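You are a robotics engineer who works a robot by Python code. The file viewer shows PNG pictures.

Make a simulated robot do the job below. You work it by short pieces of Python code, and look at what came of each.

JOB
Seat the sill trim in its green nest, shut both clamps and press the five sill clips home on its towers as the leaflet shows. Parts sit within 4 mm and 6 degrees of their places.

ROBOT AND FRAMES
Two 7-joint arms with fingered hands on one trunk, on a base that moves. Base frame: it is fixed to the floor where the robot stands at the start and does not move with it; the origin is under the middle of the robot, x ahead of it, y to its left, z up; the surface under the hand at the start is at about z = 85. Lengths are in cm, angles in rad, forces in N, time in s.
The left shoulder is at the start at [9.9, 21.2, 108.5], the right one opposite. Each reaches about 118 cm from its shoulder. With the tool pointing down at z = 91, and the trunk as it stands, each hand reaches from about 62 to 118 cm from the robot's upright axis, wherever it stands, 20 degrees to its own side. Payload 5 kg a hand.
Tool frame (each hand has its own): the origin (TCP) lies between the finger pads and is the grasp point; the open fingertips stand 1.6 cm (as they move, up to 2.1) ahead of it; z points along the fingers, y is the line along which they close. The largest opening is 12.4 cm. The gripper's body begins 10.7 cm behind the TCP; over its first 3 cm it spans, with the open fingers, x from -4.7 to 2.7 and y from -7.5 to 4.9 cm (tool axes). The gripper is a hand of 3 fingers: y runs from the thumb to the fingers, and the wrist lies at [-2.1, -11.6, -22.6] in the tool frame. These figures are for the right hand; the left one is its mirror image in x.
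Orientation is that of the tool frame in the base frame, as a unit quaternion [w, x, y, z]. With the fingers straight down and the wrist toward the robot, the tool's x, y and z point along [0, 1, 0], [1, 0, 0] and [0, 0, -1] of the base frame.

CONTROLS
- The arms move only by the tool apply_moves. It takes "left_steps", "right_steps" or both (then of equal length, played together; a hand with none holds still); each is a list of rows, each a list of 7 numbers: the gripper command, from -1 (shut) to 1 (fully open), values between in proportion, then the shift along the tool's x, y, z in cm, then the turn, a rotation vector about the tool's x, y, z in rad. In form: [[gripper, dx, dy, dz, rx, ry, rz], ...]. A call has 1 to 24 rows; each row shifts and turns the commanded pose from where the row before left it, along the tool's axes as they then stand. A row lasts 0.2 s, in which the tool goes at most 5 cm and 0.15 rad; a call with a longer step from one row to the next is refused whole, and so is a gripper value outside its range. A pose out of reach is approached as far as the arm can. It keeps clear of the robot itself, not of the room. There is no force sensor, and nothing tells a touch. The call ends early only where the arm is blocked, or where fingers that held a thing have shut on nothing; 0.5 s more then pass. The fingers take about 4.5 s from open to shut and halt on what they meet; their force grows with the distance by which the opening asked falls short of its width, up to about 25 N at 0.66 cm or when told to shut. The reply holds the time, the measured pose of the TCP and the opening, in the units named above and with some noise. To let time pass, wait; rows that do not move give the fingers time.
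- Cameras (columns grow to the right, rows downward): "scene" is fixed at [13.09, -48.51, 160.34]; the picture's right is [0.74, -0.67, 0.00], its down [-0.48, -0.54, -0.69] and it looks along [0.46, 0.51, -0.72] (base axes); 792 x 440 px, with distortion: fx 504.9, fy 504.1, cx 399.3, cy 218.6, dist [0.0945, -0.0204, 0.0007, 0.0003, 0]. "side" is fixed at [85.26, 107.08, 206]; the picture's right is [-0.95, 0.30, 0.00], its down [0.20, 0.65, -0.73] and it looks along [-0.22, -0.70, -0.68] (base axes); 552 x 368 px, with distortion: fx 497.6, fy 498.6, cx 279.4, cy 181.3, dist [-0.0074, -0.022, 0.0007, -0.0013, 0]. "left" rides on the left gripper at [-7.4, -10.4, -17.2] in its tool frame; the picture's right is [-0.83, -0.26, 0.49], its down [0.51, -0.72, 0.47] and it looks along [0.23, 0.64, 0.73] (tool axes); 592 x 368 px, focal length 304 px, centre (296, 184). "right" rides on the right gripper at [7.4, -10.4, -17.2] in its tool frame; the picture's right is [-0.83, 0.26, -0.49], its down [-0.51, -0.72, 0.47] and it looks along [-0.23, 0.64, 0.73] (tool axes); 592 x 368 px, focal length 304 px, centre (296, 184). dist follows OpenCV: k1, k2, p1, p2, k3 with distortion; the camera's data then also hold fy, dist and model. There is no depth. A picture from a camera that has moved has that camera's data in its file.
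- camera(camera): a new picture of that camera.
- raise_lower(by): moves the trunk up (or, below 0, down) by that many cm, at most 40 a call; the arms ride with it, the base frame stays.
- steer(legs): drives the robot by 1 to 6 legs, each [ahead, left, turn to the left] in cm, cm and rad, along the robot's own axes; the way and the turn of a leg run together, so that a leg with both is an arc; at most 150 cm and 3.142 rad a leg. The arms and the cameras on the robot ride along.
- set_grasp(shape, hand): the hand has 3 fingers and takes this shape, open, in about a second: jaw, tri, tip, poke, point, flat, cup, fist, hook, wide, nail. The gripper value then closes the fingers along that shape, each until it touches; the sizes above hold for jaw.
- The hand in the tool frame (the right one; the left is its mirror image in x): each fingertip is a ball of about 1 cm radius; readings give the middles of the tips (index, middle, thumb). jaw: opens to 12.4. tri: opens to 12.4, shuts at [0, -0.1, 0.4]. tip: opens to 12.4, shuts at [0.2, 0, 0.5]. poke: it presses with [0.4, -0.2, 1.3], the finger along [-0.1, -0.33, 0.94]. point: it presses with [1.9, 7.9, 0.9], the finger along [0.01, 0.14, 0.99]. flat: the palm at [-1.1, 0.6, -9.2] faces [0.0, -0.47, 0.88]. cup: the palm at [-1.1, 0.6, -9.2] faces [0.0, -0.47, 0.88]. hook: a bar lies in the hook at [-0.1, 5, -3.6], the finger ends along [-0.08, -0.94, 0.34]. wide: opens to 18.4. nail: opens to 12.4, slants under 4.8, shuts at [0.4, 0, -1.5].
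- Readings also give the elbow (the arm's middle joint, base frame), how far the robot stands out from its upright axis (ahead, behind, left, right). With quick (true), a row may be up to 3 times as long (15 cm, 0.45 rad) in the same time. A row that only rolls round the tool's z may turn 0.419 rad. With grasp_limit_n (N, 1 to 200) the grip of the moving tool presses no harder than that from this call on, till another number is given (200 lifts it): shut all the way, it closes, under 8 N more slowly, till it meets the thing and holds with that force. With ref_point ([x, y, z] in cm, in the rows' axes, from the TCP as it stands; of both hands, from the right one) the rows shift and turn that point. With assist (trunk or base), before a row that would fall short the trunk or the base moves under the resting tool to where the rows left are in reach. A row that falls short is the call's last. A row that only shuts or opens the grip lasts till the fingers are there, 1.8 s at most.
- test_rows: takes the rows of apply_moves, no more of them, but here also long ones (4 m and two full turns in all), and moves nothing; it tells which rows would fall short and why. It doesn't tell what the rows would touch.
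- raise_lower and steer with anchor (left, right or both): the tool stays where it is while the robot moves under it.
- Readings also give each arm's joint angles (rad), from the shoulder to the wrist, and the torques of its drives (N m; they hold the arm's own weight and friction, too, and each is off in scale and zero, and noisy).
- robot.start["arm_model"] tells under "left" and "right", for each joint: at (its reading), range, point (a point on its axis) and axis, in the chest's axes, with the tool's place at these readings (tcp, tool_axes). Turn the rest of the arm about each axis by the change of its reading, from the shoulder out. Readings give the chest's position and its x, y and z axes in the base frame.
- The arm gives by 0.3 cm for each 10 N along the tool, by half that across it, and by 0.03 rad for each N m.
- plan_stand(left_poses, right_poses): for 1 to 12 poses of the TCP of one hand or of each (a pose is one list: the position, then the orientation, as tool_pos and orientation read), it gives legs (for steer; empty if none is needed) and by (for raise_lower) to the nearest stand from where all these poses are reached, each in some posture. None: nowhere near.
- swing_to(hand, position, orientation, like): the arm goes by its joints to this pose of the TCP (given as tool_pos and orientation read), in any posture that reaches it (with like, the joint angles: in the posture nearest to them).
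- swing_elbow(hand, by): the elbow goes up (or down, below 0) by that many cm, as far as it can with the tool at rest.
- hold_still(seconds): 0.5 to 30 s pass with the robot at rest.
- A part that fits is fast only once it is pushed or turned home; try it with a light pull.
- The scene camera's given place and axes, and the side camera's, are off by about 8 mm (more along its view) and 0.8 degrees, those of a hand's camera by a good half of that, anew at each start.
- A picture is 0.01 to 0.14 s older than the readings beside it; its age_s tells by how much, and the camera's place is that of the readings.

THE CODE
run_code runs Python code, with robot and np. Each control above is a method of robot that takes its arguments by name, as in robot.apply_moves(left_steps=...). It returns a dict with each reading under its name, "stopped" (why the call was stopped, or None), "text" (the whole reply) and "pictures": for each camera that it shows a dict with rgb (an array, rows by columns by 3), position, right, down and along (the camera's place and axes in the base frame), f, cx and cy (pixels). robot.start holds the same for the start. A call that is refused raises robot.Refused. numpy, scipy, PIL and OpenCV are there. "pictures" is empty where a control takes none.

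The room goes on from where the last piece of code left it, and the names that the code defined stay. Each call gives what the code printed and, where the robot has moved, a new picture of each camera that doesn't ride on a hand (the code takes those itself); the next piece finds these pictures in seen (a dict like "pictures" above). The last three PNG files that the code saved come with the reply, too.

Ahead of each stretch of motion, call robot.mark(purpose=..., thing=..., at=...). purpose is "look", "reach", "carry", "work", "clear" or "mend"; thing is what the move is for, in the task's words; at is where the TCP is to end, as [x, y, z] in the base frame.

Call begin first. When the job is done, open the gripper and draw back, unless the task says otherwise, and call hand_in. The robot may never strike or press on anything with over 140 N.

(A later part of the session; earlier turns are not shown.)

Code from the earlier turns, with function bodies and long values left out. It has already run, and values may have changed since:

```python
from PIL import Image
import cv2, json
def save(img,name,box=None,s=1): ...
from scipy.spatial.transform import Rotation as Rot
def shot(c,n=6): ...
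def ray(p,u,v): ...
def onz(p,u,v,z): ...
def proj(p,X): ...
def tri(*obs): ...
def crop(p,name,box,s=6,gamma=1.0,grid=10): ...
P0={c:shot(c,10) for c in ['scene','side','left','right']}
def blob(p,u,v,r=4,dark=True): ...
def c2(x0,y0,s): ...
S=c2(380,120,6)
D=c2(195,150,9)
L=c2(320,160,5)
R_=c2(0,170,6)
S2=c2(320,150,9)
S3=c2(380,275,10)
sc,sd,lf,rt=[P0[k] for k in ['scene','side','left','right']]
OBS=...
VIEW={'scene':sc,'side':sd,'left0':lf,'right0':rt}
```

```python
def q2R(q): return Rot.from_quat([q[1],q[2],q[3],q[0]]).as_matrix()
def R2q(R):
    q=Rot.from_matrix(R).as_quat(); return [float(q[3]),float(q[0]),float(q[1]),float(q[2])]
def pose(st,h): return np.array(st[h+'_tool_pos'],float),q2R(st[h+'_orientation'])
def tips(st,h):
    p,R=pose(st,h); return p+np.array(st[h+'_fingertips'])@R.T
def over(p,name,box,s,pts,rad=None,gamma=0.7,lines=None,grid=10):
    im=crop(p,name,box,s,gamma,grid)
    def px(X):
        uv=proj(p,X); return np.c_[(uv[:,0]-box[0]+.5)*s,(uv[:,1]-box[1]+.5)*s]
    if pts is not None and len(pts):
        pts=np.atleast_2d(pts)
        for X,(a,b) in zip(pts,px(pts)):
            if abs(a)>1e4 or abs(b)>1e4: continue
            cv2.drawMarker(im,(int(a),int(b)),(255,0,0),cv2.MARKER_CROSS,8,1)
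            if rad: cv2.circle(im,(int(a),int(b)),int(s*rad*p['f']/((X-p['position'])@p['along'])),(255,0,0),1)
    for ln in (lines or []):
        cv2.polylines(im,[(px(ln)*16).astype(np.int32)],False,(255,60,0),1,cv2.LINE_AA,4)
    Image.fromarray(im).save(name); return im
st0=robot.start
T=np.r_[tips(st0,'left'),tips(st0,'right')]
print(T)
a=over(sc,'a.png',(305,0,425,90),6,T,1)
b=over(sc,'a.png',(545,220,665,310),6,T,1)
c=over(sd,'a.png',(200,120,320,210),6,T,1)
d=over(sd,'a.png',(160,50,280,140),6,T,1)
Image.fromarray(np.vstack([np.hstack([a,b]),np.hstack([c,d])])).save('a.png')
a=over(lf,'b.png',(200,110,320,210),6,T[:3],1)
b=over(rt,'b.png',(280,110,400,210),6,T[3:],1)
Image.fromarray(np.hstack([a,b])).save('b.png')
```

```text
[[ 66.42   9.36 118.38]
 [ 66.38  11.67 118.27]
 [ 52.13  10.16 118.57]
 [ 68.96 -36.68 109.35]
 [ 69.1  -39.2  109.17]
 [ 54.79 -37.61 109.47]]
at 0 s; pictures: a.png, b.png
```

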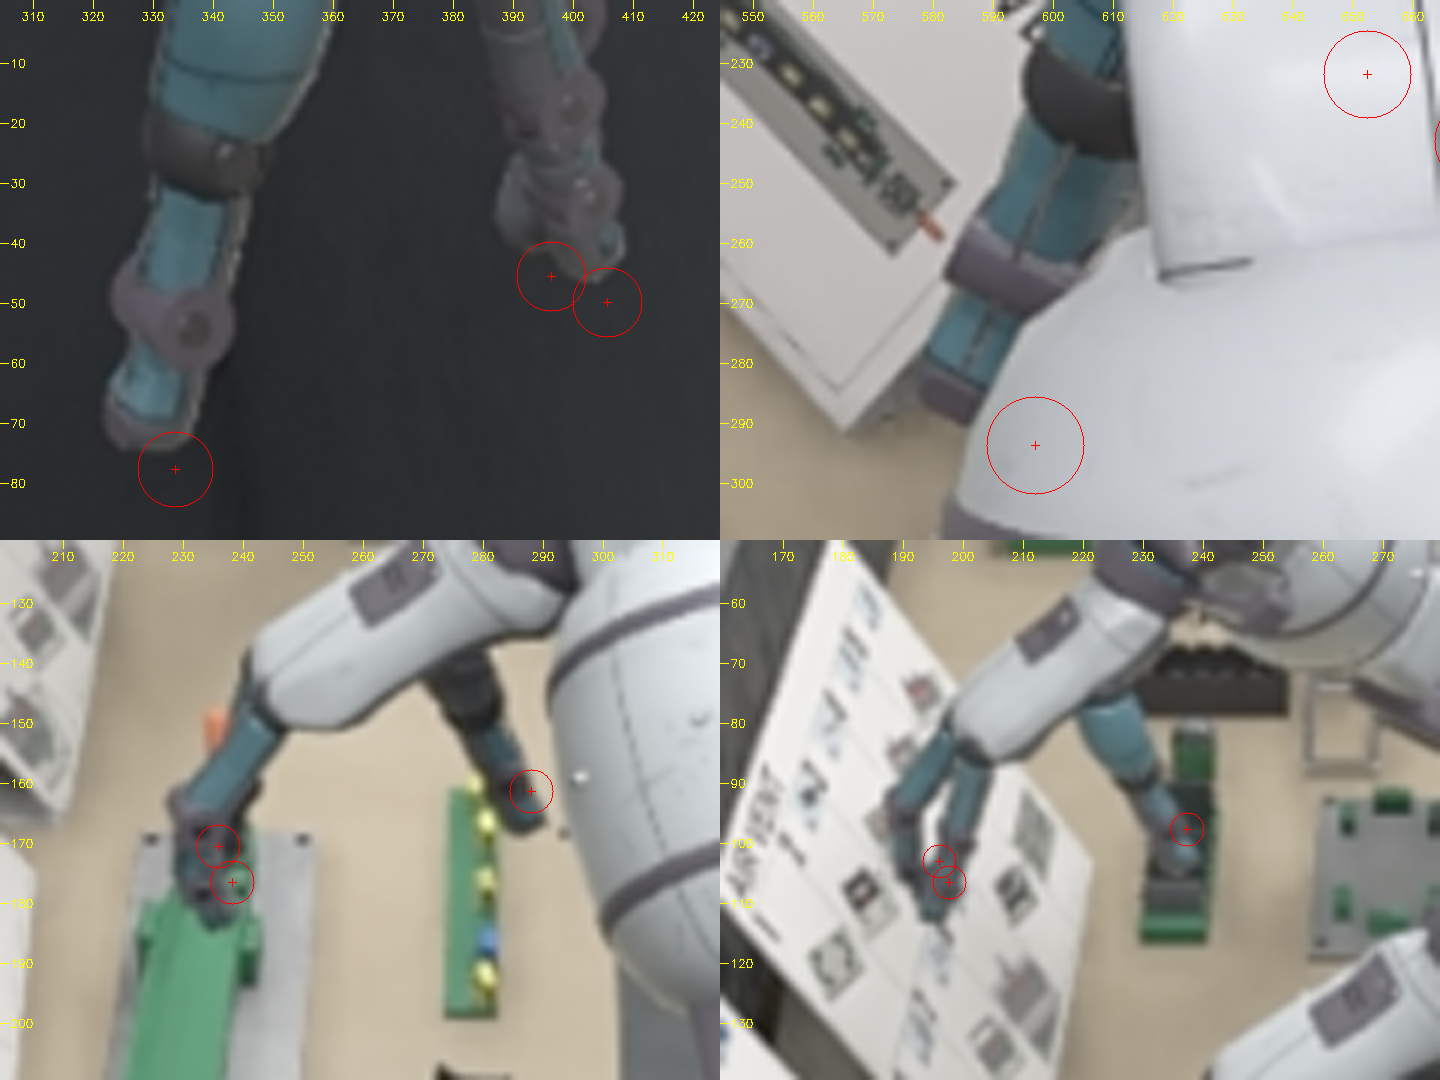

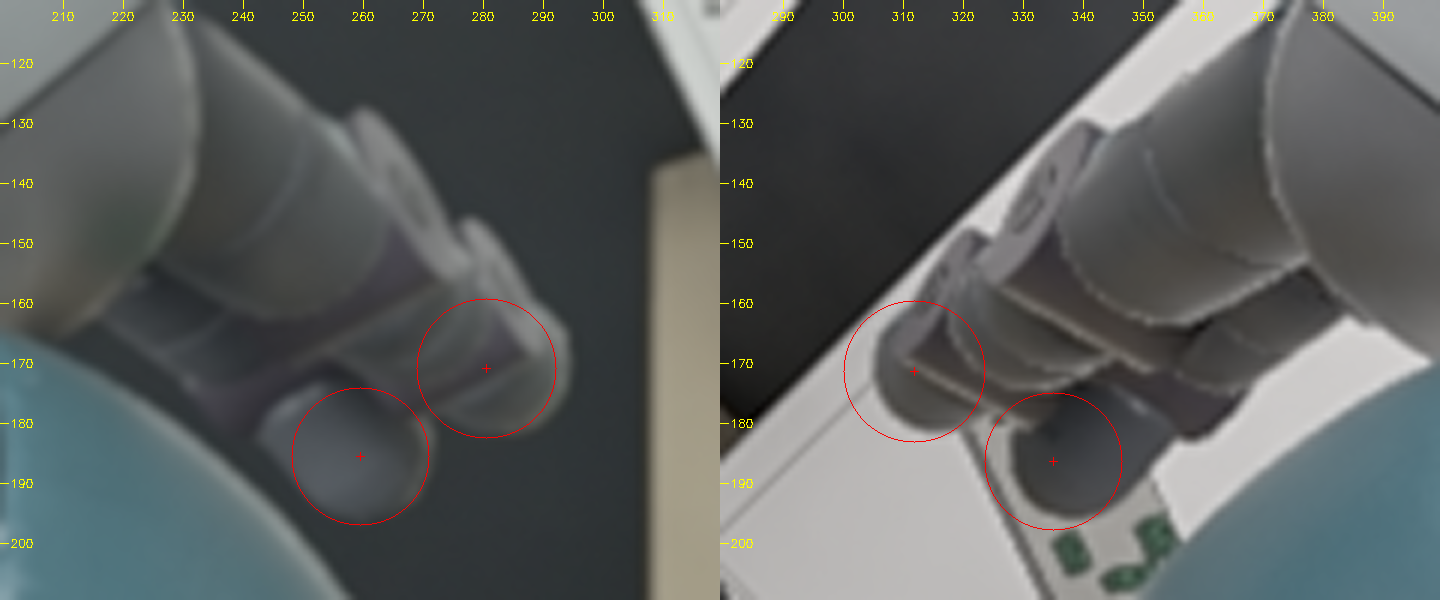

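```python
from scipy.optimize import least_squares
CAMOF={'scene':'scene','side':'side','left0':'left','right0':'right'}
CAL={c:np.zeros(6) for c in ['scene','side','left','right']}
def corr(p,d):
    A=np.c_[p['right'],p['down'],p['along']]
    U,_,Vt=np.linalg.svd(A);A=U@Vt
    B=A@Rot.from_rotvec(d[3:]).as_matrix()
    q=dict(p);q['position']=np.array(p['position'])+A@d[:3];q['right'],q['down'],q['along']=B.T
    return q
def fproj(p,X):
    X=np.atleast_2d(X)-p['position'];z=X@p['along'];x=X@p['right']/z;y=X@p['down']/z
    if 'dist' in p:
        k1,k2,p1,p2,k3=p['dist'];r2=x*x+y*y;k=1+k1*r2+k2*r2*r2
        x,y=x*k+2*p1*x*y+p2*(r2+2*x*x),y*k+p1*(r2+2*y*y)+2*p2*x*y
    return np.c_[p['f']*x+p['cx'],p.get('fy',p['f'])*y+p['cy']]
pl,Rl=pose(st0,'left');pr,Rr=pose(st0,'right')
KNOWN=[('scene',T[2],(328.7,68.3),1.5),('scene',T[0],(403.2,40.7),1.5),('scene',T[1],(393,35.5),2),('scene',T[5],(585.3,282.3),2.5),
('side',T[2],(286.8,164.8),1),('side',T[1],(235,180.7),1),('side',T[5],(236.5,102.5),1),('side',T[3],(195.7,110.3),1),
('left0',pl+Rl@[-.87,7.1,.38],(283.2,170.7),1.5),('left0',pl+Rl@[1.58,7.16,.5],(260.7,184.8),1.5),
('right0',pr+Rr@[.87,7.1,.38],(316.3,169.8),1.5),('right0',pr+Rr@[-1.58,7.16,.5],(339,184.2),1.5)]
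SIG={k:0.25 for k in ['pLN','pLF','pRN','pRF']}
SAMEZ=[['pLN','pLF','pRN','pRF'],['c1','c2','c3','c4'],['leafBL','leafBR']]
PTS={};VD={}
def V(n): return corr(corr(VIEW[n],CAL[CAMOF[n]]),VD.get(n,np.zeros(6)))
def BA(verbose=True):
    names=list(OBS);cams=list(CAL);hv=[v for v in VIEW if CAMOF[v] in('left','right')]
    for k in names:
        if k not in PTS: PTS[k]=tri(*[(V(c),*uv) for c,uv in OBS[k].items()])[0]
    x0=np.r_[np.concatenate([CAL[c] for c in cams]),np.concatenate([VD.get(v,np.zeros(6)) for v in hv]),np.concatenate([PTS[k] for k in names])]
    def unpack(x):
        cal={c:x[6*i:6*i+6] for i,c in enumerate(cams)};o=24
        vd={v:x[o+6*i:o+6*i+6] for i,v in enumerate(hv)};o+=6*len(hv)
        return cal,vd,{k:x[o+3*i:o+3*i+3] for i,k in enumerate(names)}
    def res(x):
        cal,vd,pts=unpack(x);r=[]
        vs={v:corr(corr(VIEW[v],cal[CAMOF[v]]),vd.get(v,np.zeros(6))) for v in VIEW}
        for c in cams:
            s=np.array([.7,.7,1.2,.012,.012,.012])*(1 if c in('scene','side') else .55)
            r+=list(cal[c]/s)
        for v in hv: r+=list(vd[v]/np.array([.05,.05,.05,.0015,.0015,.0015]))
        for k in names:
            for v,uv in OBS[k].items(): r+=list((fproj(vs[v],pts[k])[0]-uv)/SIG.get(k,0.6))
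        for v,X,uv,s in KNOWN: r+=list((fproj(vs[v],X)[0]-uv)/s)
        for g in SAMEZ:
            z=np.array([pts[k][2] for k in g]);r+=list((z-z.mean())/0.03)
        return np.array(r)
    s=least_squares(res,x0,loss='soft_l1',f_scale=2,x_scale='jac')
    cal,vd,pts=unpack(s.x);CAL.update(cal);VD.update(vd);PTS.update(pts)
    cov=np.linalg.inv(s.jac.T@s.jac);_,_,sp=unpack(np.sqrt(np.diag(cov)))
    print('cost',s.cost)
    for c in cams: print(c,CAL[c][:3],np.degrees(CAL[c][3:]))
    if verbose:
        for k in names: print(k,PTS[k],sp[k],{v:np.round(fproj(V(v),PTS[k])[0]-uv,1).tolist() for v,uv in OBS[k].items()})
        print([np.round(fproj(V(v),X)[0]-uv,1).tolist() for v,X,uv,s in KNOWN])
BA()
```

```text
cost 11.79117923762745
scene [ 0.82  0.79 -1.17] [-0.67 -0.1   0.02]
side [0.16 0.02 0.78] [0.49 0.1  0.27]
left [-0.03 -0.04  0.31] [-0.1  -0.33 -0.39]
right [-0.35  0.13  0.17] [0.06 0.05 0.08]
pLN [66.88 13.14 86.04] [0.18 0.16 0.25] {'scene': [0.1, -0.0], 'side': [-0.0, -0.0], 'left0': [-0.0, 0.1]}
pLF [75.61 10.26 86.04] [0.2  0.16 0.25] {'scene': [-0.0, -0.0], 'side': [0.0, -0.1], 'left0': [-0.0, -0.0]}
pRN [ 53.31 -27.86  86.05] [0.15 0.14 0.25] {'scene': [0.1, 0.1], 'side': [-0.0, 0.0], 'right0': [-0.0, -0.0]}
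pRF [ 62.06 -30.77  86.04] [0.16 0.14 0.25] {'scene': [-0.0, 0.0], 'side': [0.0, -0.0], 'right0': [0.0, -0.0]}
hL [70.81 10.52 96.44] [0.19 0.15 0.23] {'scene': [-0.1, -0.4], 'side': [-0.3, 0.2], 'left0': [0.3, 0.1]}
hR [ 58.07 -28.14  96.43] [0.16 0.12 0.33] {'scene': [0.3, 0.1], 'right0': [-0.2, -0.0]}
padL [68.95  5.36 94.71] [0.21 0.15 0.3 ] {'scene': [0.1, -0.0], 'left0': [0.0, 0.0]}
padR [ 59.59 -23.04  94.78] [0.18 0.14 0.37] {'scene': [-0.1, -0.1], 'right0': [0.1, 0.0]}
bRN1 [ 59.15 -16.8   89.72] [0.19 0.19 0.4 ] {'scene': [-0.1, -0.1], 'right0': [0.0, 0.0]}
bRN2 [ 58.51 -18.36  89.74] [0.18 0.18 0.39] {'scene': [0.0, 0.0], 'right0': [-0.0, -0.0]}
bRF1 [ 65.02 -18.75  90.39] [0.18 0.14 0.27] {'scene': [0.2, -0.2], 'right0': [-0.2, 0.4], 'left0': [-0.2, -0.2]}
bRF2 [ 64.29 -20.32  90.53] [0.24 0.19 0.46] {'scene': [0.1, 0.1], 'right0': [-0.1, -0.0]}
bRE1 [ 58.83 -22.62  89.25] [0.18 0.15 0.38] {'scene': [-0.3, -0.1], 'right0': [0.2, 0.0]}
bLN1 [65.05  2.2  89.5 ] [0.2  0.15 0.31] {'scene': [0.0, -0.0], 'left0': [-0.0, 0.0]}
bLN2 [64.68  0.64 89.36] [0.2  0.15 0.31] {'scene': [-0.5, 0.2], 'left0': [-0.0, -0.3]}
bLF1 [71.57  0.25 90.32] [0.22 0.15 0.31] {'scene': [0.1, -0.1], 'left0': [0.0, 0.1]}
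bLF2 [71.15 -1.33 90.36] [0.22 0.15 0.31] {'scene': [-0.2, 0.1], 'left0': [-0.0, -0.2]}
tRF [51.5  -5.5  87.72] [0.17 0.15 0.27] {'scene': [0.1, -0.0], 'side': [-0.2, -0.1], 'left0': [-0.0, 0.1]}
tRN [47.76 -4.41 86.48] [0.19 0.19 0.29] {'scene': [-0.1, 0.0], 'side': [-0.1, -0.0]}
tLN [56.12 22.57 86.6 ] [0.22 0.24 0.29] {'scene': [0.1, -0.0], 'side': [0.2, 0.0]}
tLF [60.85 20.89 87.68] [0.22 0.23 0.28] {'scene': [-0.2, 0.1], 'side': [-0.3, -0.1]}
leafBL [80.23  9.95 85.48] [0.3  0.21 0.38] {'scene': [-0.1, 0.0], 'left0': [0.0, -0.1]}
leafBR [ 69.51 -30.61  85.48] [0.24 0.15 0.38] {'scene': [-0.4, 0.1], 'right0': [0.3, -0.1]}
c1 [ 46.83 -11.39  87.83] [0.18 0.17 0.25] {'scene': [0.2, -0.0], 'side': [0.3, 0.2]}
c2 [ 45.78 -14.21  87.83] [0.17 0.17 0.25] {'scene': [0.1, -0.1], 'side': [0.3, 0.0]}
c3 [ 44.34 -19.26  87.83] [0.17 0.17 0.25] {'scene': [0.0, -0.1], 'side': [0.1, -0.1]}
c4 [ 42.7  -24.16  87.83] [0.17 0.17 0.25] {'scene': [0.0, -0.0], 'side': [0.1, 0.1]}
[[1.3, 0.0], [-1.5, 0.1], [-0.6, 0.9], [1.9, -2.6], [-0.3, 0.6], [1.4, 0.1], [-0.9, -0.6], [0.0, 0.5], [0.3, -0.2], [-0.0, 0.4], [0.0, -0.1], [0.1, 0.5]]
at 0 s; pictures: none, as the robot has not moved
```

```python
def setF():
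    global FO,FR,FA
    FO=np.mean([PTS[k] for k in ['pLN','pLF','pRN','pRF']],0);FO[2]=0
    u=PTS['pLN']+PTS['pLF']-PTS['pRN']-PTS['pRF'];FA=np.arctan2(-u[0],u[1])
    FR=Rot.from_euler('z',FA).as_matrix()
setF()
def toF(X): return (np.array(X,float)-FO)@FR
def frF(X): return np.array(X,float)@FR.T+FO
print(FO,np.degrees(FA))
for k in PTS: print(k,toF(PTS[k]))
def ortho(p,z,xr,yr,s=30,gamma=0.6,step=1):
    xs=np.arange(xr[1],xr[0],-1/s);ys=np.arange(yr[1],yr[0],-1/s)
    X,Y=np.meshgrid(xs,ys,indexing='ij')
    uv=fproj(p,frF(np.c_[X.ravel(),Y.ravel(),np.full(X.size,z)])).astype(np.float32)
    im=cv2.remap(p['f32'].astype(np.float32),uv[:,0].reshape(X.shape),uv[:,1].reshape(X.shape),cv2.INTER_CUBIC)
    im=(255*(np.clip(im,0,255)/255)**gamma).astype(np.uint8).copy()
    for x in np.arange(np.ceil(xr[0]),xr[1],step):
        r=int(round((xr[1]-x)*s));cv2.putText(im,'%g'%x,(2,r+4),0,.38,(255,255,0),1)
        for y in np.arange(np.ceil(yr[0]),yr[1],step):
            c=int(round((yr[1]-y)*s));cv2.circle(im,(c,r),1,(255,255,0),-1)
    for y in np.arange(np.ceil(yr[0]),yr[1],step):
        cv2.putText(im,'%g'%y,(int((yr[1]-y)*s)-8,12),0,.38,(255,255,0),1)
    return im
def sv(im,n): Image.fromarray(im).save(n)
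sv(np.vstack([ortho(V(v),88.6,(-5,6),(-19,19),36,0.8) for v in ['scene','left0','right0']]),'a.png')
sv(np.vstack([ortho(V(v),86.6,(-21,-10),(-4,30),38,0.45) for v in ['scene','left0','side']]),'b.png')
```

```text
[64.46 -8.81  0.  ] -18.29875048654051
pLN [-4.59 21.6  86.04]
pLF [ 4.59 21.6  86.04]
pRN [ -4.61 -21.59  86.05]
pRF [  4.61 -21.61  86.04]
hL [-0.04 20.34 96.44]
hR [ -0.   -20.36  96.43]
padL [-0.19 14.86 94.71]
padR [ -0.16 -15.04  94.78]
bRN1 [-2.54 -9.26 89.72]
bRN2 [ -2.66 -10.94  89.74]
bRF1 [ 3.65 -9.27 90.39]
bRF2 [  3.45 -10.99  90.53]
bRE1 [ -1.01 -14.88  89.25]
bLN1 [-2.9  10.64 89.5 ]
bLN2 [-2.76  9.04 89.36]
bLF1 [ 3.9  10.83 90.32]
bLF2 [ 4.    9.2  90.36]
tRF [-13.35  -0.93  87.72]
tRN [-17.24  -1.07  86.48]
tLN [-17.77  27.17  86.6 ]
tLF [-12.75  27.07  87.68]
leafBL [ 9.08 22.75 85.48]
leafBR [ 11.63 -19.12  85.48]
c1 [-15.94  -7.99  87.83]
c2 [-16.04 -11.    87.83]
c3 [-15.83 -16.24  87.83]
c4 [-15.84 -21.41  87.83]
at 0 s; pictures: a.png, b.png
```

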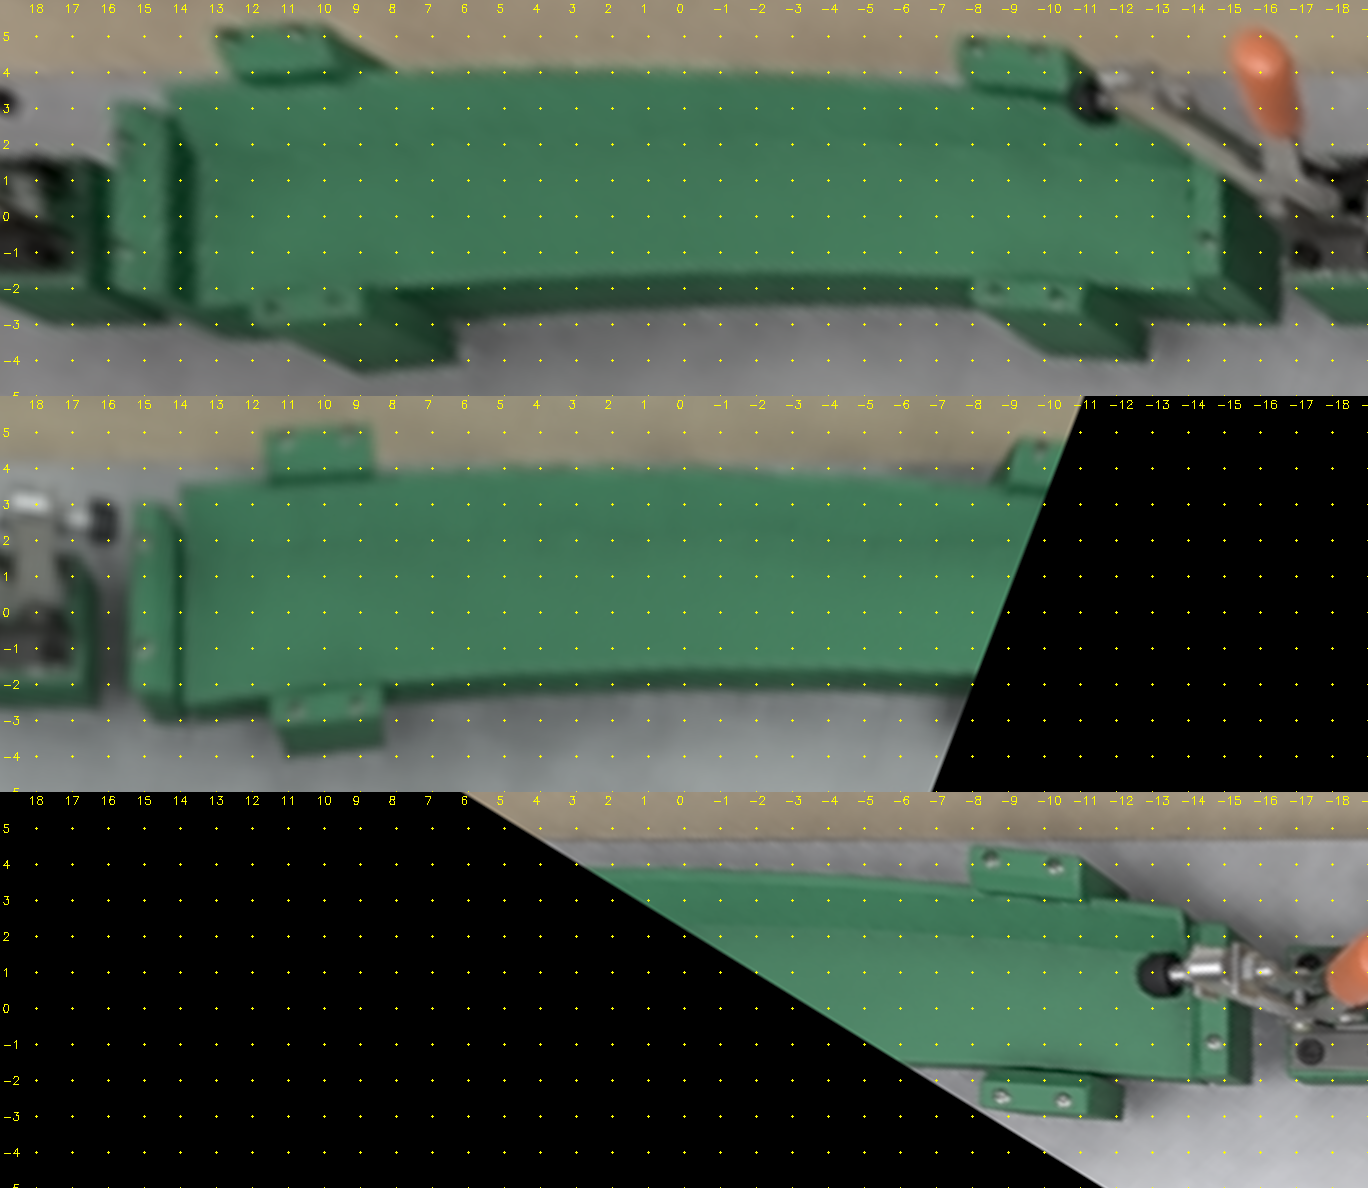

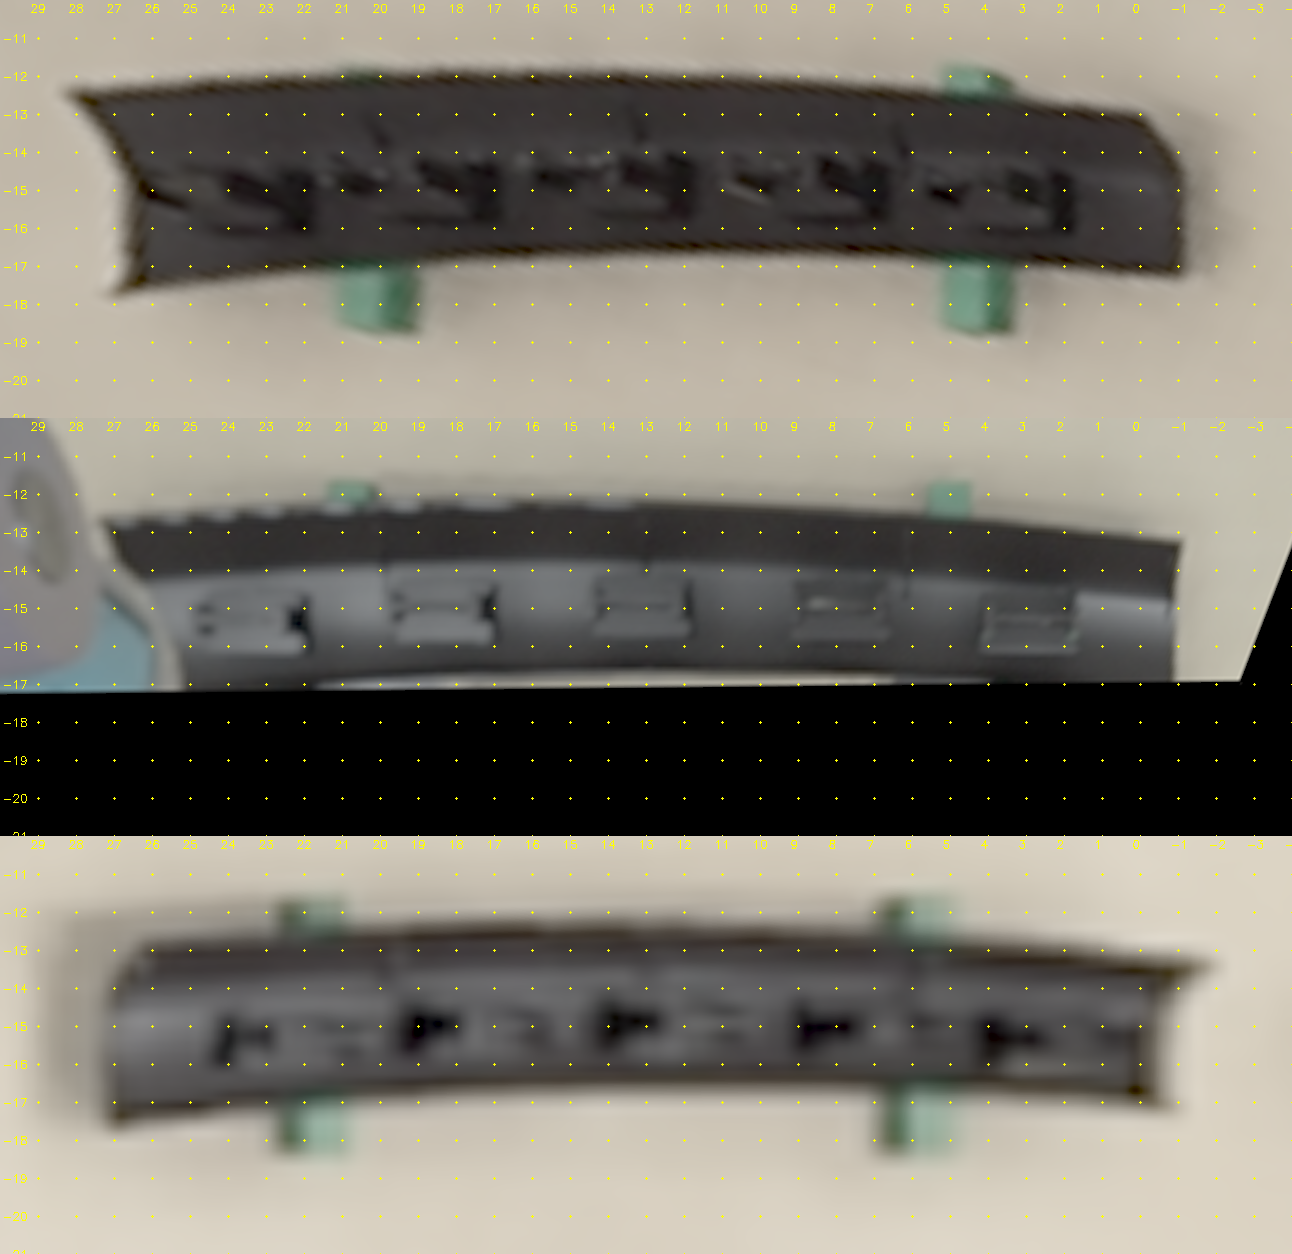

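```python
R0=np.array([[0,1,0],[1,0,0],[0,0,-1.]])
RD=FR@R0
def PQ(f,R=None): return [float(a) for a in frF(f)]+R2q(RD if R is None else R)
lp=[PQ(f) for f in [(-15,13,88),(-15,13,97),(0.4,0,97),(0.4,0,90),(0,19,99),(0,24,91)]]
rp=[PQ(f) for f in [(-16,-8,87.5),(-16,-26,87.5),(-16,-8,96),(-16,-26,96),(0,10,90),(0,10,96),(0,-10,90),(0,-19,99),(0,-24,91)]]
for kw in [dict(left_poses=lp),dict(right_poses=rp),dict(left_poses=lp,right_poses=rp),dict(left_poses=rp)]:
    r=robot.plan_stand(**kw);print(r['text'])
print(toF(onz(V('scene'),*S3(668,950),87.83)))
# table height
for a,b in [(S3(285,100),D(712,437))]:
    print(toF(tri((V('scene'),*a),(V('side'),*b))[0]))
def orthoV(p,x,yr,zr,s=40,gamma=0.7):
    zs=np.arange(zr[1],zr[0],-1/s);ys=np.arange(yr[1],yr[0],-1/s)
    Z,Y=np.meshgrid(zs,ys,indexing='ij')
    uv=fproj(p,frF(np.c_[np.full(Z.size,x),Y.ravel(),Z.ravel()])).astype(np.float32)
    im=cv2.remap(p['f32'].astype(np.float32),uv[:,0].reshape(Z.shape),uv[:,1].reshape(Z.shape),cv2.INTER_CUBIC)
    im=(255*(np.clip(im,0,255)/255)**gamma).astype(np.uint8).copy()
    for z in np.arange(np.ceil(zr[0]),zr[1]):
        r=int(round((zr[1]-z)*s));cv2.putText(im,'%g'%z,(2,r+4),0,.38,(255,255,0),1)
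        for y in np.arange(np.ceil(yr[0]),yr[1]):
            cv2.circle(im,(int(round((yr[1]-y)*s)),r),1,(255,255,0),-1)
    for y in np.arange(np.ceil(yr[0]),yr[1]):
        cv2.putText(im,'%g'%y,(int((yr[1]-y)*s)-8,12),0,.38,(255,255,0),1)
    return im
sv(np.vstack([np.hstack([orthoV(V(v),0,(12,26),(86,99),45) for v in ['scene','left0']]),np.hstack([orthoV(V(v),0,(-26,-12),(86,99),45) for v in ['scene','right0']])]),'a.png')
sv(np.vstack([orthoV(V('scene'),-15.1,(-2,28),(84,90),45,0.4),orthoV(V('scene'),-15.9,(-32,-2),(84,90),45,0.7)]),'b.png')
```

```text
legs: []
by: 10.0
legs: [[-15.0, 7.5, 0.0]]
by: 0.0
legs: [[-15.0, 7.5, 0.0]]
by: 0.0
legs: []
by: 0.0
[-15.2  -25.08  87.83]
[-13.49  -7.02  85.74]
at 0 s; pictures: scene, side, a.png, b.png
```

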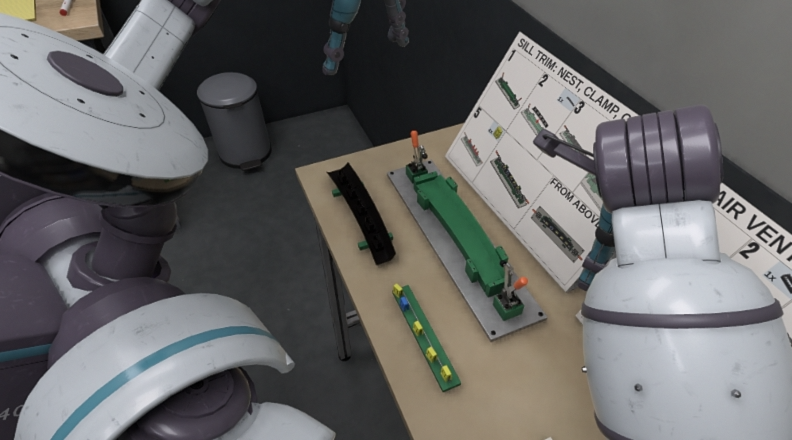

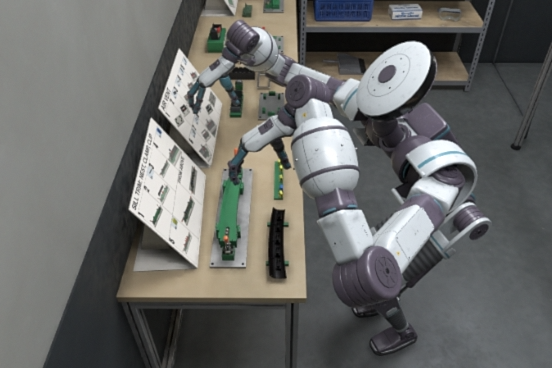

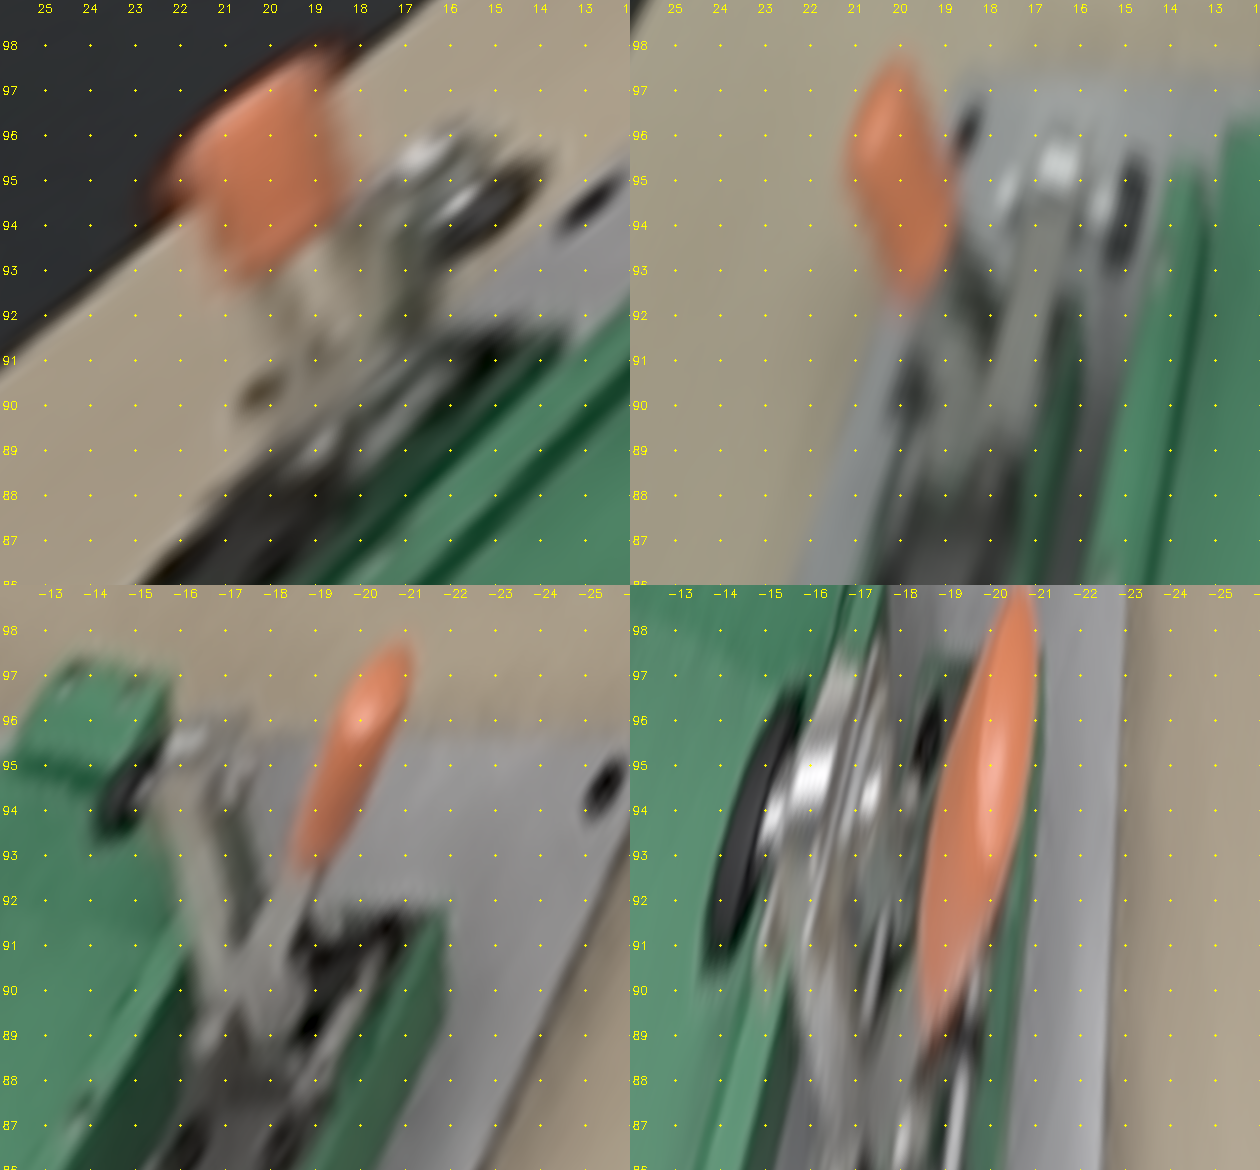

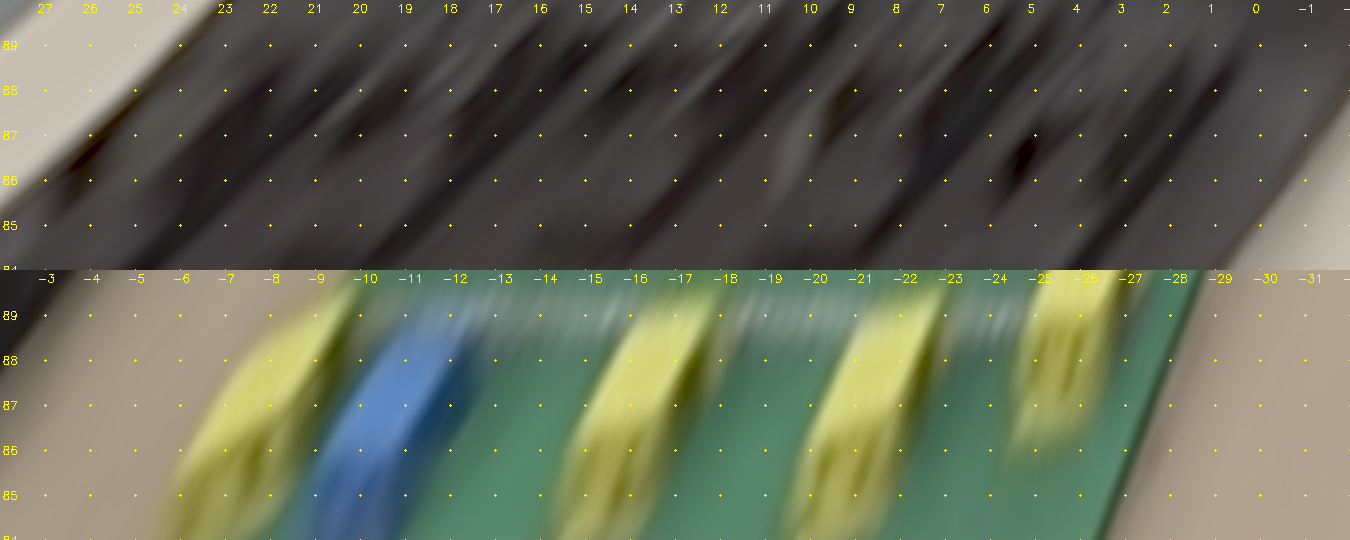

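```python
CMD={'left':(pl.copy(),R0.copy()),'right':(pr.copy(),R0.copy())}
def rows_abs(start,seq):
    p,R=start;rows=[]
    for g,q,Q in seq:
        rows.append([float(g)]+[float(a) for a in R.T@(q-p)]+[float(a) for a in Rot.from_matrix(R.T@Q).as_rotvec()]);p,R=q,Q
    return rows
lpf=[(-15,13,97),(-15,13,88),(-15,13,95),(0.4,0,95),(0.4,0,90),(0,19,100),(0,24,91),(0,24,105)]
rpf=[(0,-19,100),(0,-24,91),(-16,-11,96),(-16,-11,87.5),(0,5,96),(0,10,90),(-16,-8,96),(-16,-8,87.5),(-16,-25,96),(-16,-25,87.5),(0,-10,90)]
for off in [(-15,7.5),(-15,0),(-20,0),(-20,5),(-25,0)]:
    o=np.array([off[0],off[1],0])
    for h,fs in [('left',lpf),('right',rpf)]:
        r=robot.test_rows(**{h+'_steps':rows_abs(CMD[h],[(0,frF(f)-o,RD) for f in fs])})
        print(off,h,r['text'][:600])
```

```text
(-15, 7.5) left every row is in reach
left fingertips at the last pose, as now bent (base frame): [[93.4, 3.3, 104.7], [94.2, 5.7, 104.6], [80.1, 8.7, 104.9]]
(-15, 7.5) right every row is in reach
right fingertips at the last pose, as now bent (base frame): [[83.3, -27.2, 89.5], [82.6, -29.6, 89.4], [69.5, -23.6, 89.7]]
(-15, 0) left every row is in reach
left fingertips at the last pose, as now bent (base frame): [[93.4, 10.8, 104.7], [94.2, 13.2, 104.6], [80.1, 16.2, 104.9]]
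(-15, 0) right right hand would fall short: row 10 (row 10: joint 4 at its end (1 is at the shoulder); short by 2.1 cm and 0.0 rad; another posture of the arm reaches the last pose; with assist the robot looks for a place from which the rows are in reach)
right fingertips at the last pose, as now bent (base frame): [[83.3, -19.7, 89.5], [82.6, -22.1, 89.4], [69.5, -16.1, 89.7]]
(-20, 0) left every row is in reach
left fingertips at the last pose, as now bent (base frame): [[98.4, 10.8, 104.7], [99.2, 13.2, 104.6], [85.1, 16.2, 104.9]]
(-20, 0) right every row is in reach
right fingertips at the last pose, as now bent (base frame): [[88.3, -19.7, 89.5], [87.6, -22.1, 89.4], [74.5, -16.1, 89.7]]
(-20, 5) left every row is in reach
left fingertips at the last pose, as now bent (base frame): [[98.4, 5.8, 104.7], [99.2, 8.2, 104.6], [85.1, 11.2, 104.9]]
(-20, 5) right every row is in reach
right fingertips at the last pose, as now bent (base frame): [[88.3, -24.7, 89.5], [87.6, -27.1, 89.4], [74.5, -21.1, 89.7]]
(-25, 0) left every row is in reach
left fingertips at the last pose, as now bent (base frame): [[103.4, 10.8, 104.7], [104.2, 13.2, 104.6], [90.1, 16.2, 104.9]]
(-25, 0) right every row is in reach
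right fingertips at the last pose, as now bent (base frame): [[93.3, -19.7, 89.6], [92.6, -22.1, 89.5], [79.5, -16.1, 89.7]]
at 0 s; pictures: scene, side
```

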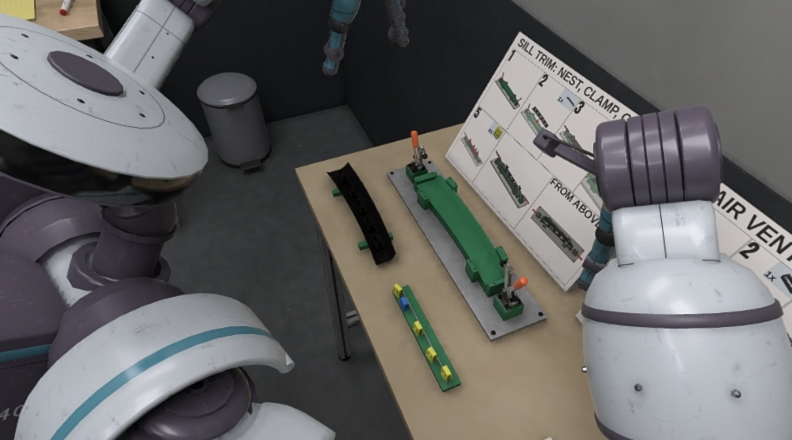

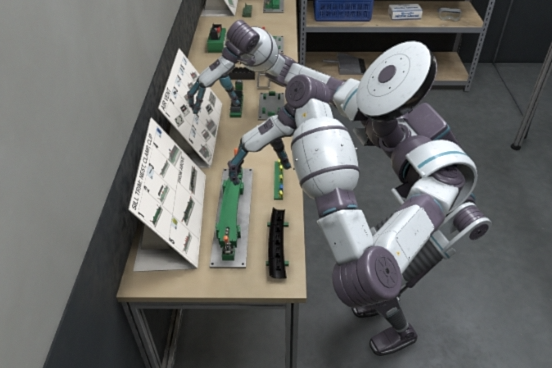

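```python
robot.mark(purpose='reach',thing='sill trim',at=[float(a) for a in frF((-15,13,88))])
st=robot.steer(legs=[[-20,3,0]],anchor='both')
print(st['text'])
```

```text
time_s: 4.6
left_tool_pos: [59.23, 10.32, 118.81]
left_orientation: [0.0, 0.707, 0.707, 0.0]
left_finger_gap: 12.37
left_shape: jaw
left_fingertips: [[-0.8, 7.14, 0.37], [1.51, 7.1, 0.48], [0.0, -7.15, 0.18]]
left_joint angles: [2.381, 0.539, -1.086, 1.658, 1.182, -1.817, 0.97]
left_joint torques: [42.34, -1.55, 20.16, -1.96, -0.82, 1.2, 0.02]
left_elbow: [31.84, 45.75, 117.61]
right_tool_pos: [61.84, -37.44, 109.71]
right_orientation: [0.0, 0.707, 0.708, 0.0]
right_finger_gap: 12.39
right_shape: jaw
right_fingertips: [[0.9, 7.03, 0.36], [-1.62, 7.17, 0.54], [-0.01, -7.14, 0.2]]
right_joint angles: [1.92, 0.901, -0.593, 1.632, -2.089, 1.747, -2.73]
right_joint torques: [26.74, 6.65, 18.27, 3.03, -0.22, -1.83, 0.47]
right_elbow: [20.85, -54.35, 102.23]
trunk travel left (down, up): [-27.3, 29.1]
robot x, y, heading: [-19.79, 3.16, -0.002]
stands out: [91.4, 29.7, 52.4, 66.8]
chest position: [-11.58, 3.08, 109.75]
chest axes: [[0.8063, -0.0004, -0.5916], [0.0003, 1.0, -0.0003], [0.5916, 0.0, 0.8063]]
at 5 s; pictures: scene, side
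```

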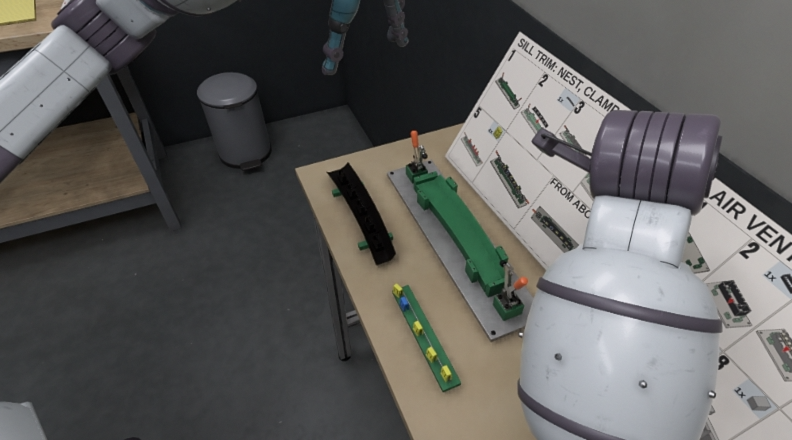

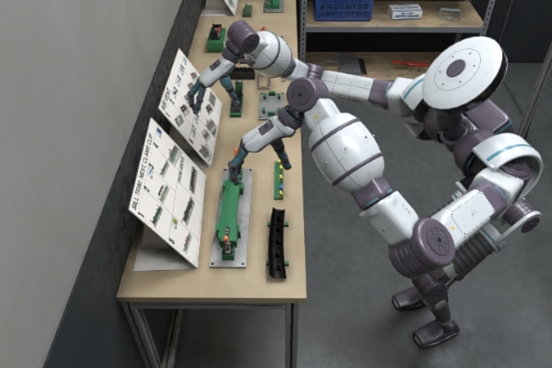

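```python
from scipy.spatial.transform import Slerp
from scipy.ndimage import gaussian_filter1d
CMD={h:(pose(st,h)[0],R0.copy()) for h in ['left','right']}
GR={'left':1.,'right':1.}
def gv(gap): return float(np.clip(gap/12.4*2-1,-1,1))
def path(h,wps,R=None,g=None,n=None,v=3.0,rnd=1.5,rspan=(0,1),start=None):
    """wps in base frame; rounded corners, eased speed"""
    p0,Ra=start or CMD[h];R=Ra if R is None else R;g=GR[h] if g is None else g
    W=np.array([p0]+[np.array(w,float) for w in wps]);d=np.r_[0,np.cumsum(np.linalg.norm(np.diff(W,axis=0),axis=1)+1e-6)]
    N=400;s=np.linspace(0,d[-1],N);C=np.stack([np.interp(s,d,W[:,i]) for i in range(3)],1)
    if len(W)>2 and rnd:
        E=np.r_[2*C[0]-C[:0:-1],C,2*C[-1]-C[-2::-1]];C=gaussian_filter1d(E,min(rnd/d[-1]*N,90),axis=0)[N-1:2*N-1]
    ang=Rot.from_matrix(Ra.T@R).magnitude()
    if n is None: n=int(max(2,np.ceil(d[-1]/v*1.3),np.ceil(ang/0.14*1.35/(rspan[1]-rspan[0]))))
    t=np.arange(1,n+1)/n;e=0.4*t+0.6*(3*t*t-2*t**3)
    sl=Slerp([0,1],Rot.from_matrix([Ra,R]))
    return [(g,np.array([np.interp(x,np.linspace(0,1,N),C[:,i]) for i in range(3)]),sl(np.clip((x-rspan[0])/(rspan[1]-rspan[0]),0,1)).as_matrix()) for x in e]
def show(h):
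    p,R=pose(st,h)
    print(h,'t',st['time_s'],'F',toF(p),'err',(p-CMD[h][0])@FR,'rot',np.degrees(Rot.from_matrix(R@CMD[h][1].T).as_rotvec()@FR),'gap',st[h+'_finger_gap'],'stop',st['stopped'])
    print('  tips',st[h+'_fingertips'],'F',toF(tips(st,h)).round(2).tolist(),'tq',st[h+'_joint torques'])
def run(left=None,right=None,**kw):
    global st
    seqs={h:s for h,s in [('left',left),('right',right)] if s}
    n=max(len(s) for s in seqs.values())
    for h in seqs: seqs[h]=seqs[h]+[seqs[h][-1]]*(n-len(seqs[h]))
    for i in range(0,n,24):
        st=robot.apply_moves(**{h+'_steps':rows_abs(CMD[h],s[i:i+24]) for h,s in seqs.items()},**kw)
        for h,s in seqs.items():
            g,p,R=s[i:i+24][-1];CMD[h]=(p,R);GR[h]=g
        if st['stopped']: print(st['text']);break
    for h in seqs: show(h)
def mark(p,t,at): robot.mark(purpose=p,thing=t,at=[float(a) for a in at])
def look(h,name,n=8):
    VIEW[name]=shot(h,n);CAMOF[name]=h;STS[name]=st;return V(name)
def peek(c,n=8): return corr(shot(c,n),CAL[c])
STS={}
mark('reach','sill trim',frF((-15,13,88.5)))
st=robot.set_grasp(shape='tip',hand='left');show('left')
run(left=path('left',[frF((-15,13,94))],RD,gv(3.2),n=16))
p=look('left','left1')
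crop(p,'a.png',(0,0,592,368),2,0.6,50)
print(st['pictures'].keys())
```

```text
left t 5.5 F [-10.99  16.47 118.84] err [-0.02 -0.05  0.03] rot [0. 0. 0.] gap 11.89 stop None
  tips [[-0.07, 6.67, 0.43], [1.32, -0.47, -5.52], [0.0, -7.15, 0.18]] F [[-4.64, 18.5, 118.41], [-11.85, 17.57, 124.36], [-17.78, 14.22, 118.66]] tq [42.54, -1.83, 19.81, -2.39, -0.74, 1.1, -0.01]
left t 9.1 F [-15.03  12.73  94.13] err [-0.03 -0.27  0.13] rot [ 0.16  0.03 -0.25] gap 3.22 stop None
  tips [[-0.14, 2.59, 0.54], [1.32, -0.49, -5.71], [-0.06, -2.69, 0.28]] F [[-12.44, 12.58, 93.59], [-15.51, 14.04, 99.84], [-17.72, 12.68, 93.85]] tq [39.64, 1.87, 22.12, 0.5, -0.5, 1.26, 0.04]
dict_keys([])
at 9 s; pictures: scene, side, a.png
```

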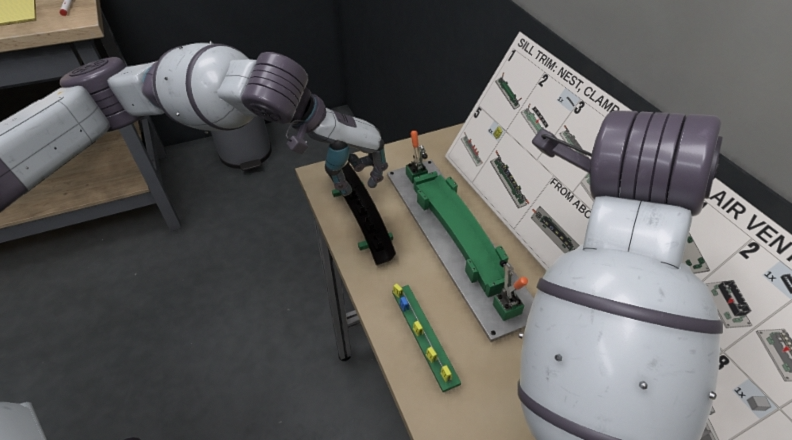

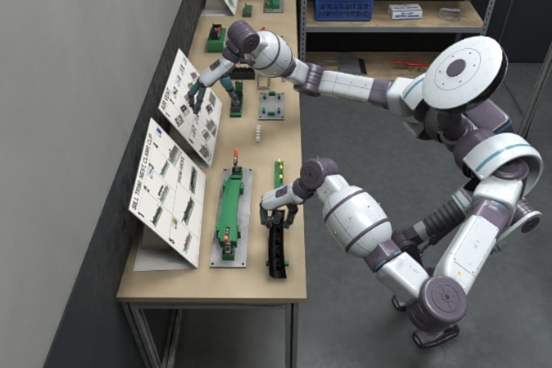

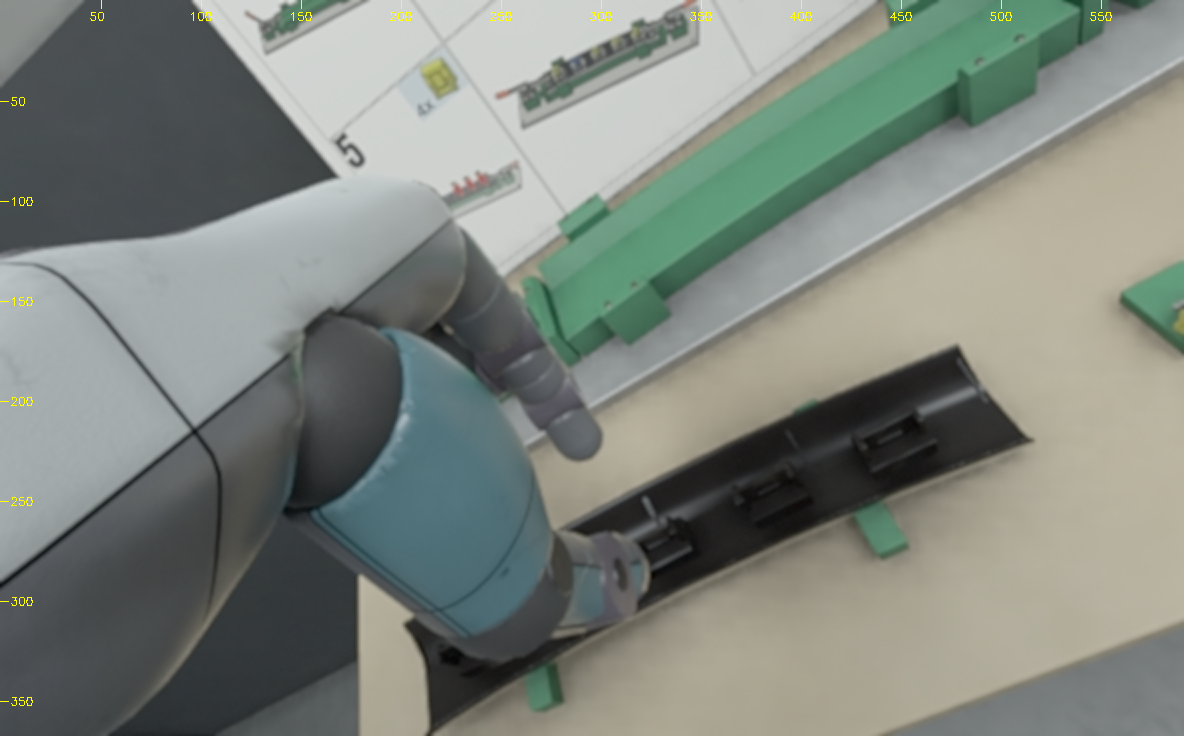

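```python
p=look('left','left1',20)
crop(p,'a.png',(305,165,525,305),6,0.4,10)
over(p,'b.png',(250,0,592,190),4,np.array([PTS[k] for k in ['bLN1','bLN2','bLF1','bLF2','bRN1','bRN2','tRF','tRN']]))
over(p,'c.png',(190,190,350,368),5,np.r_[tips(st,'left')[[0,2]],[PTS['tLN'],PTS['tLF']]],1)
```

```text
at 9 s; pictures: a.png, b.png, c.png
```

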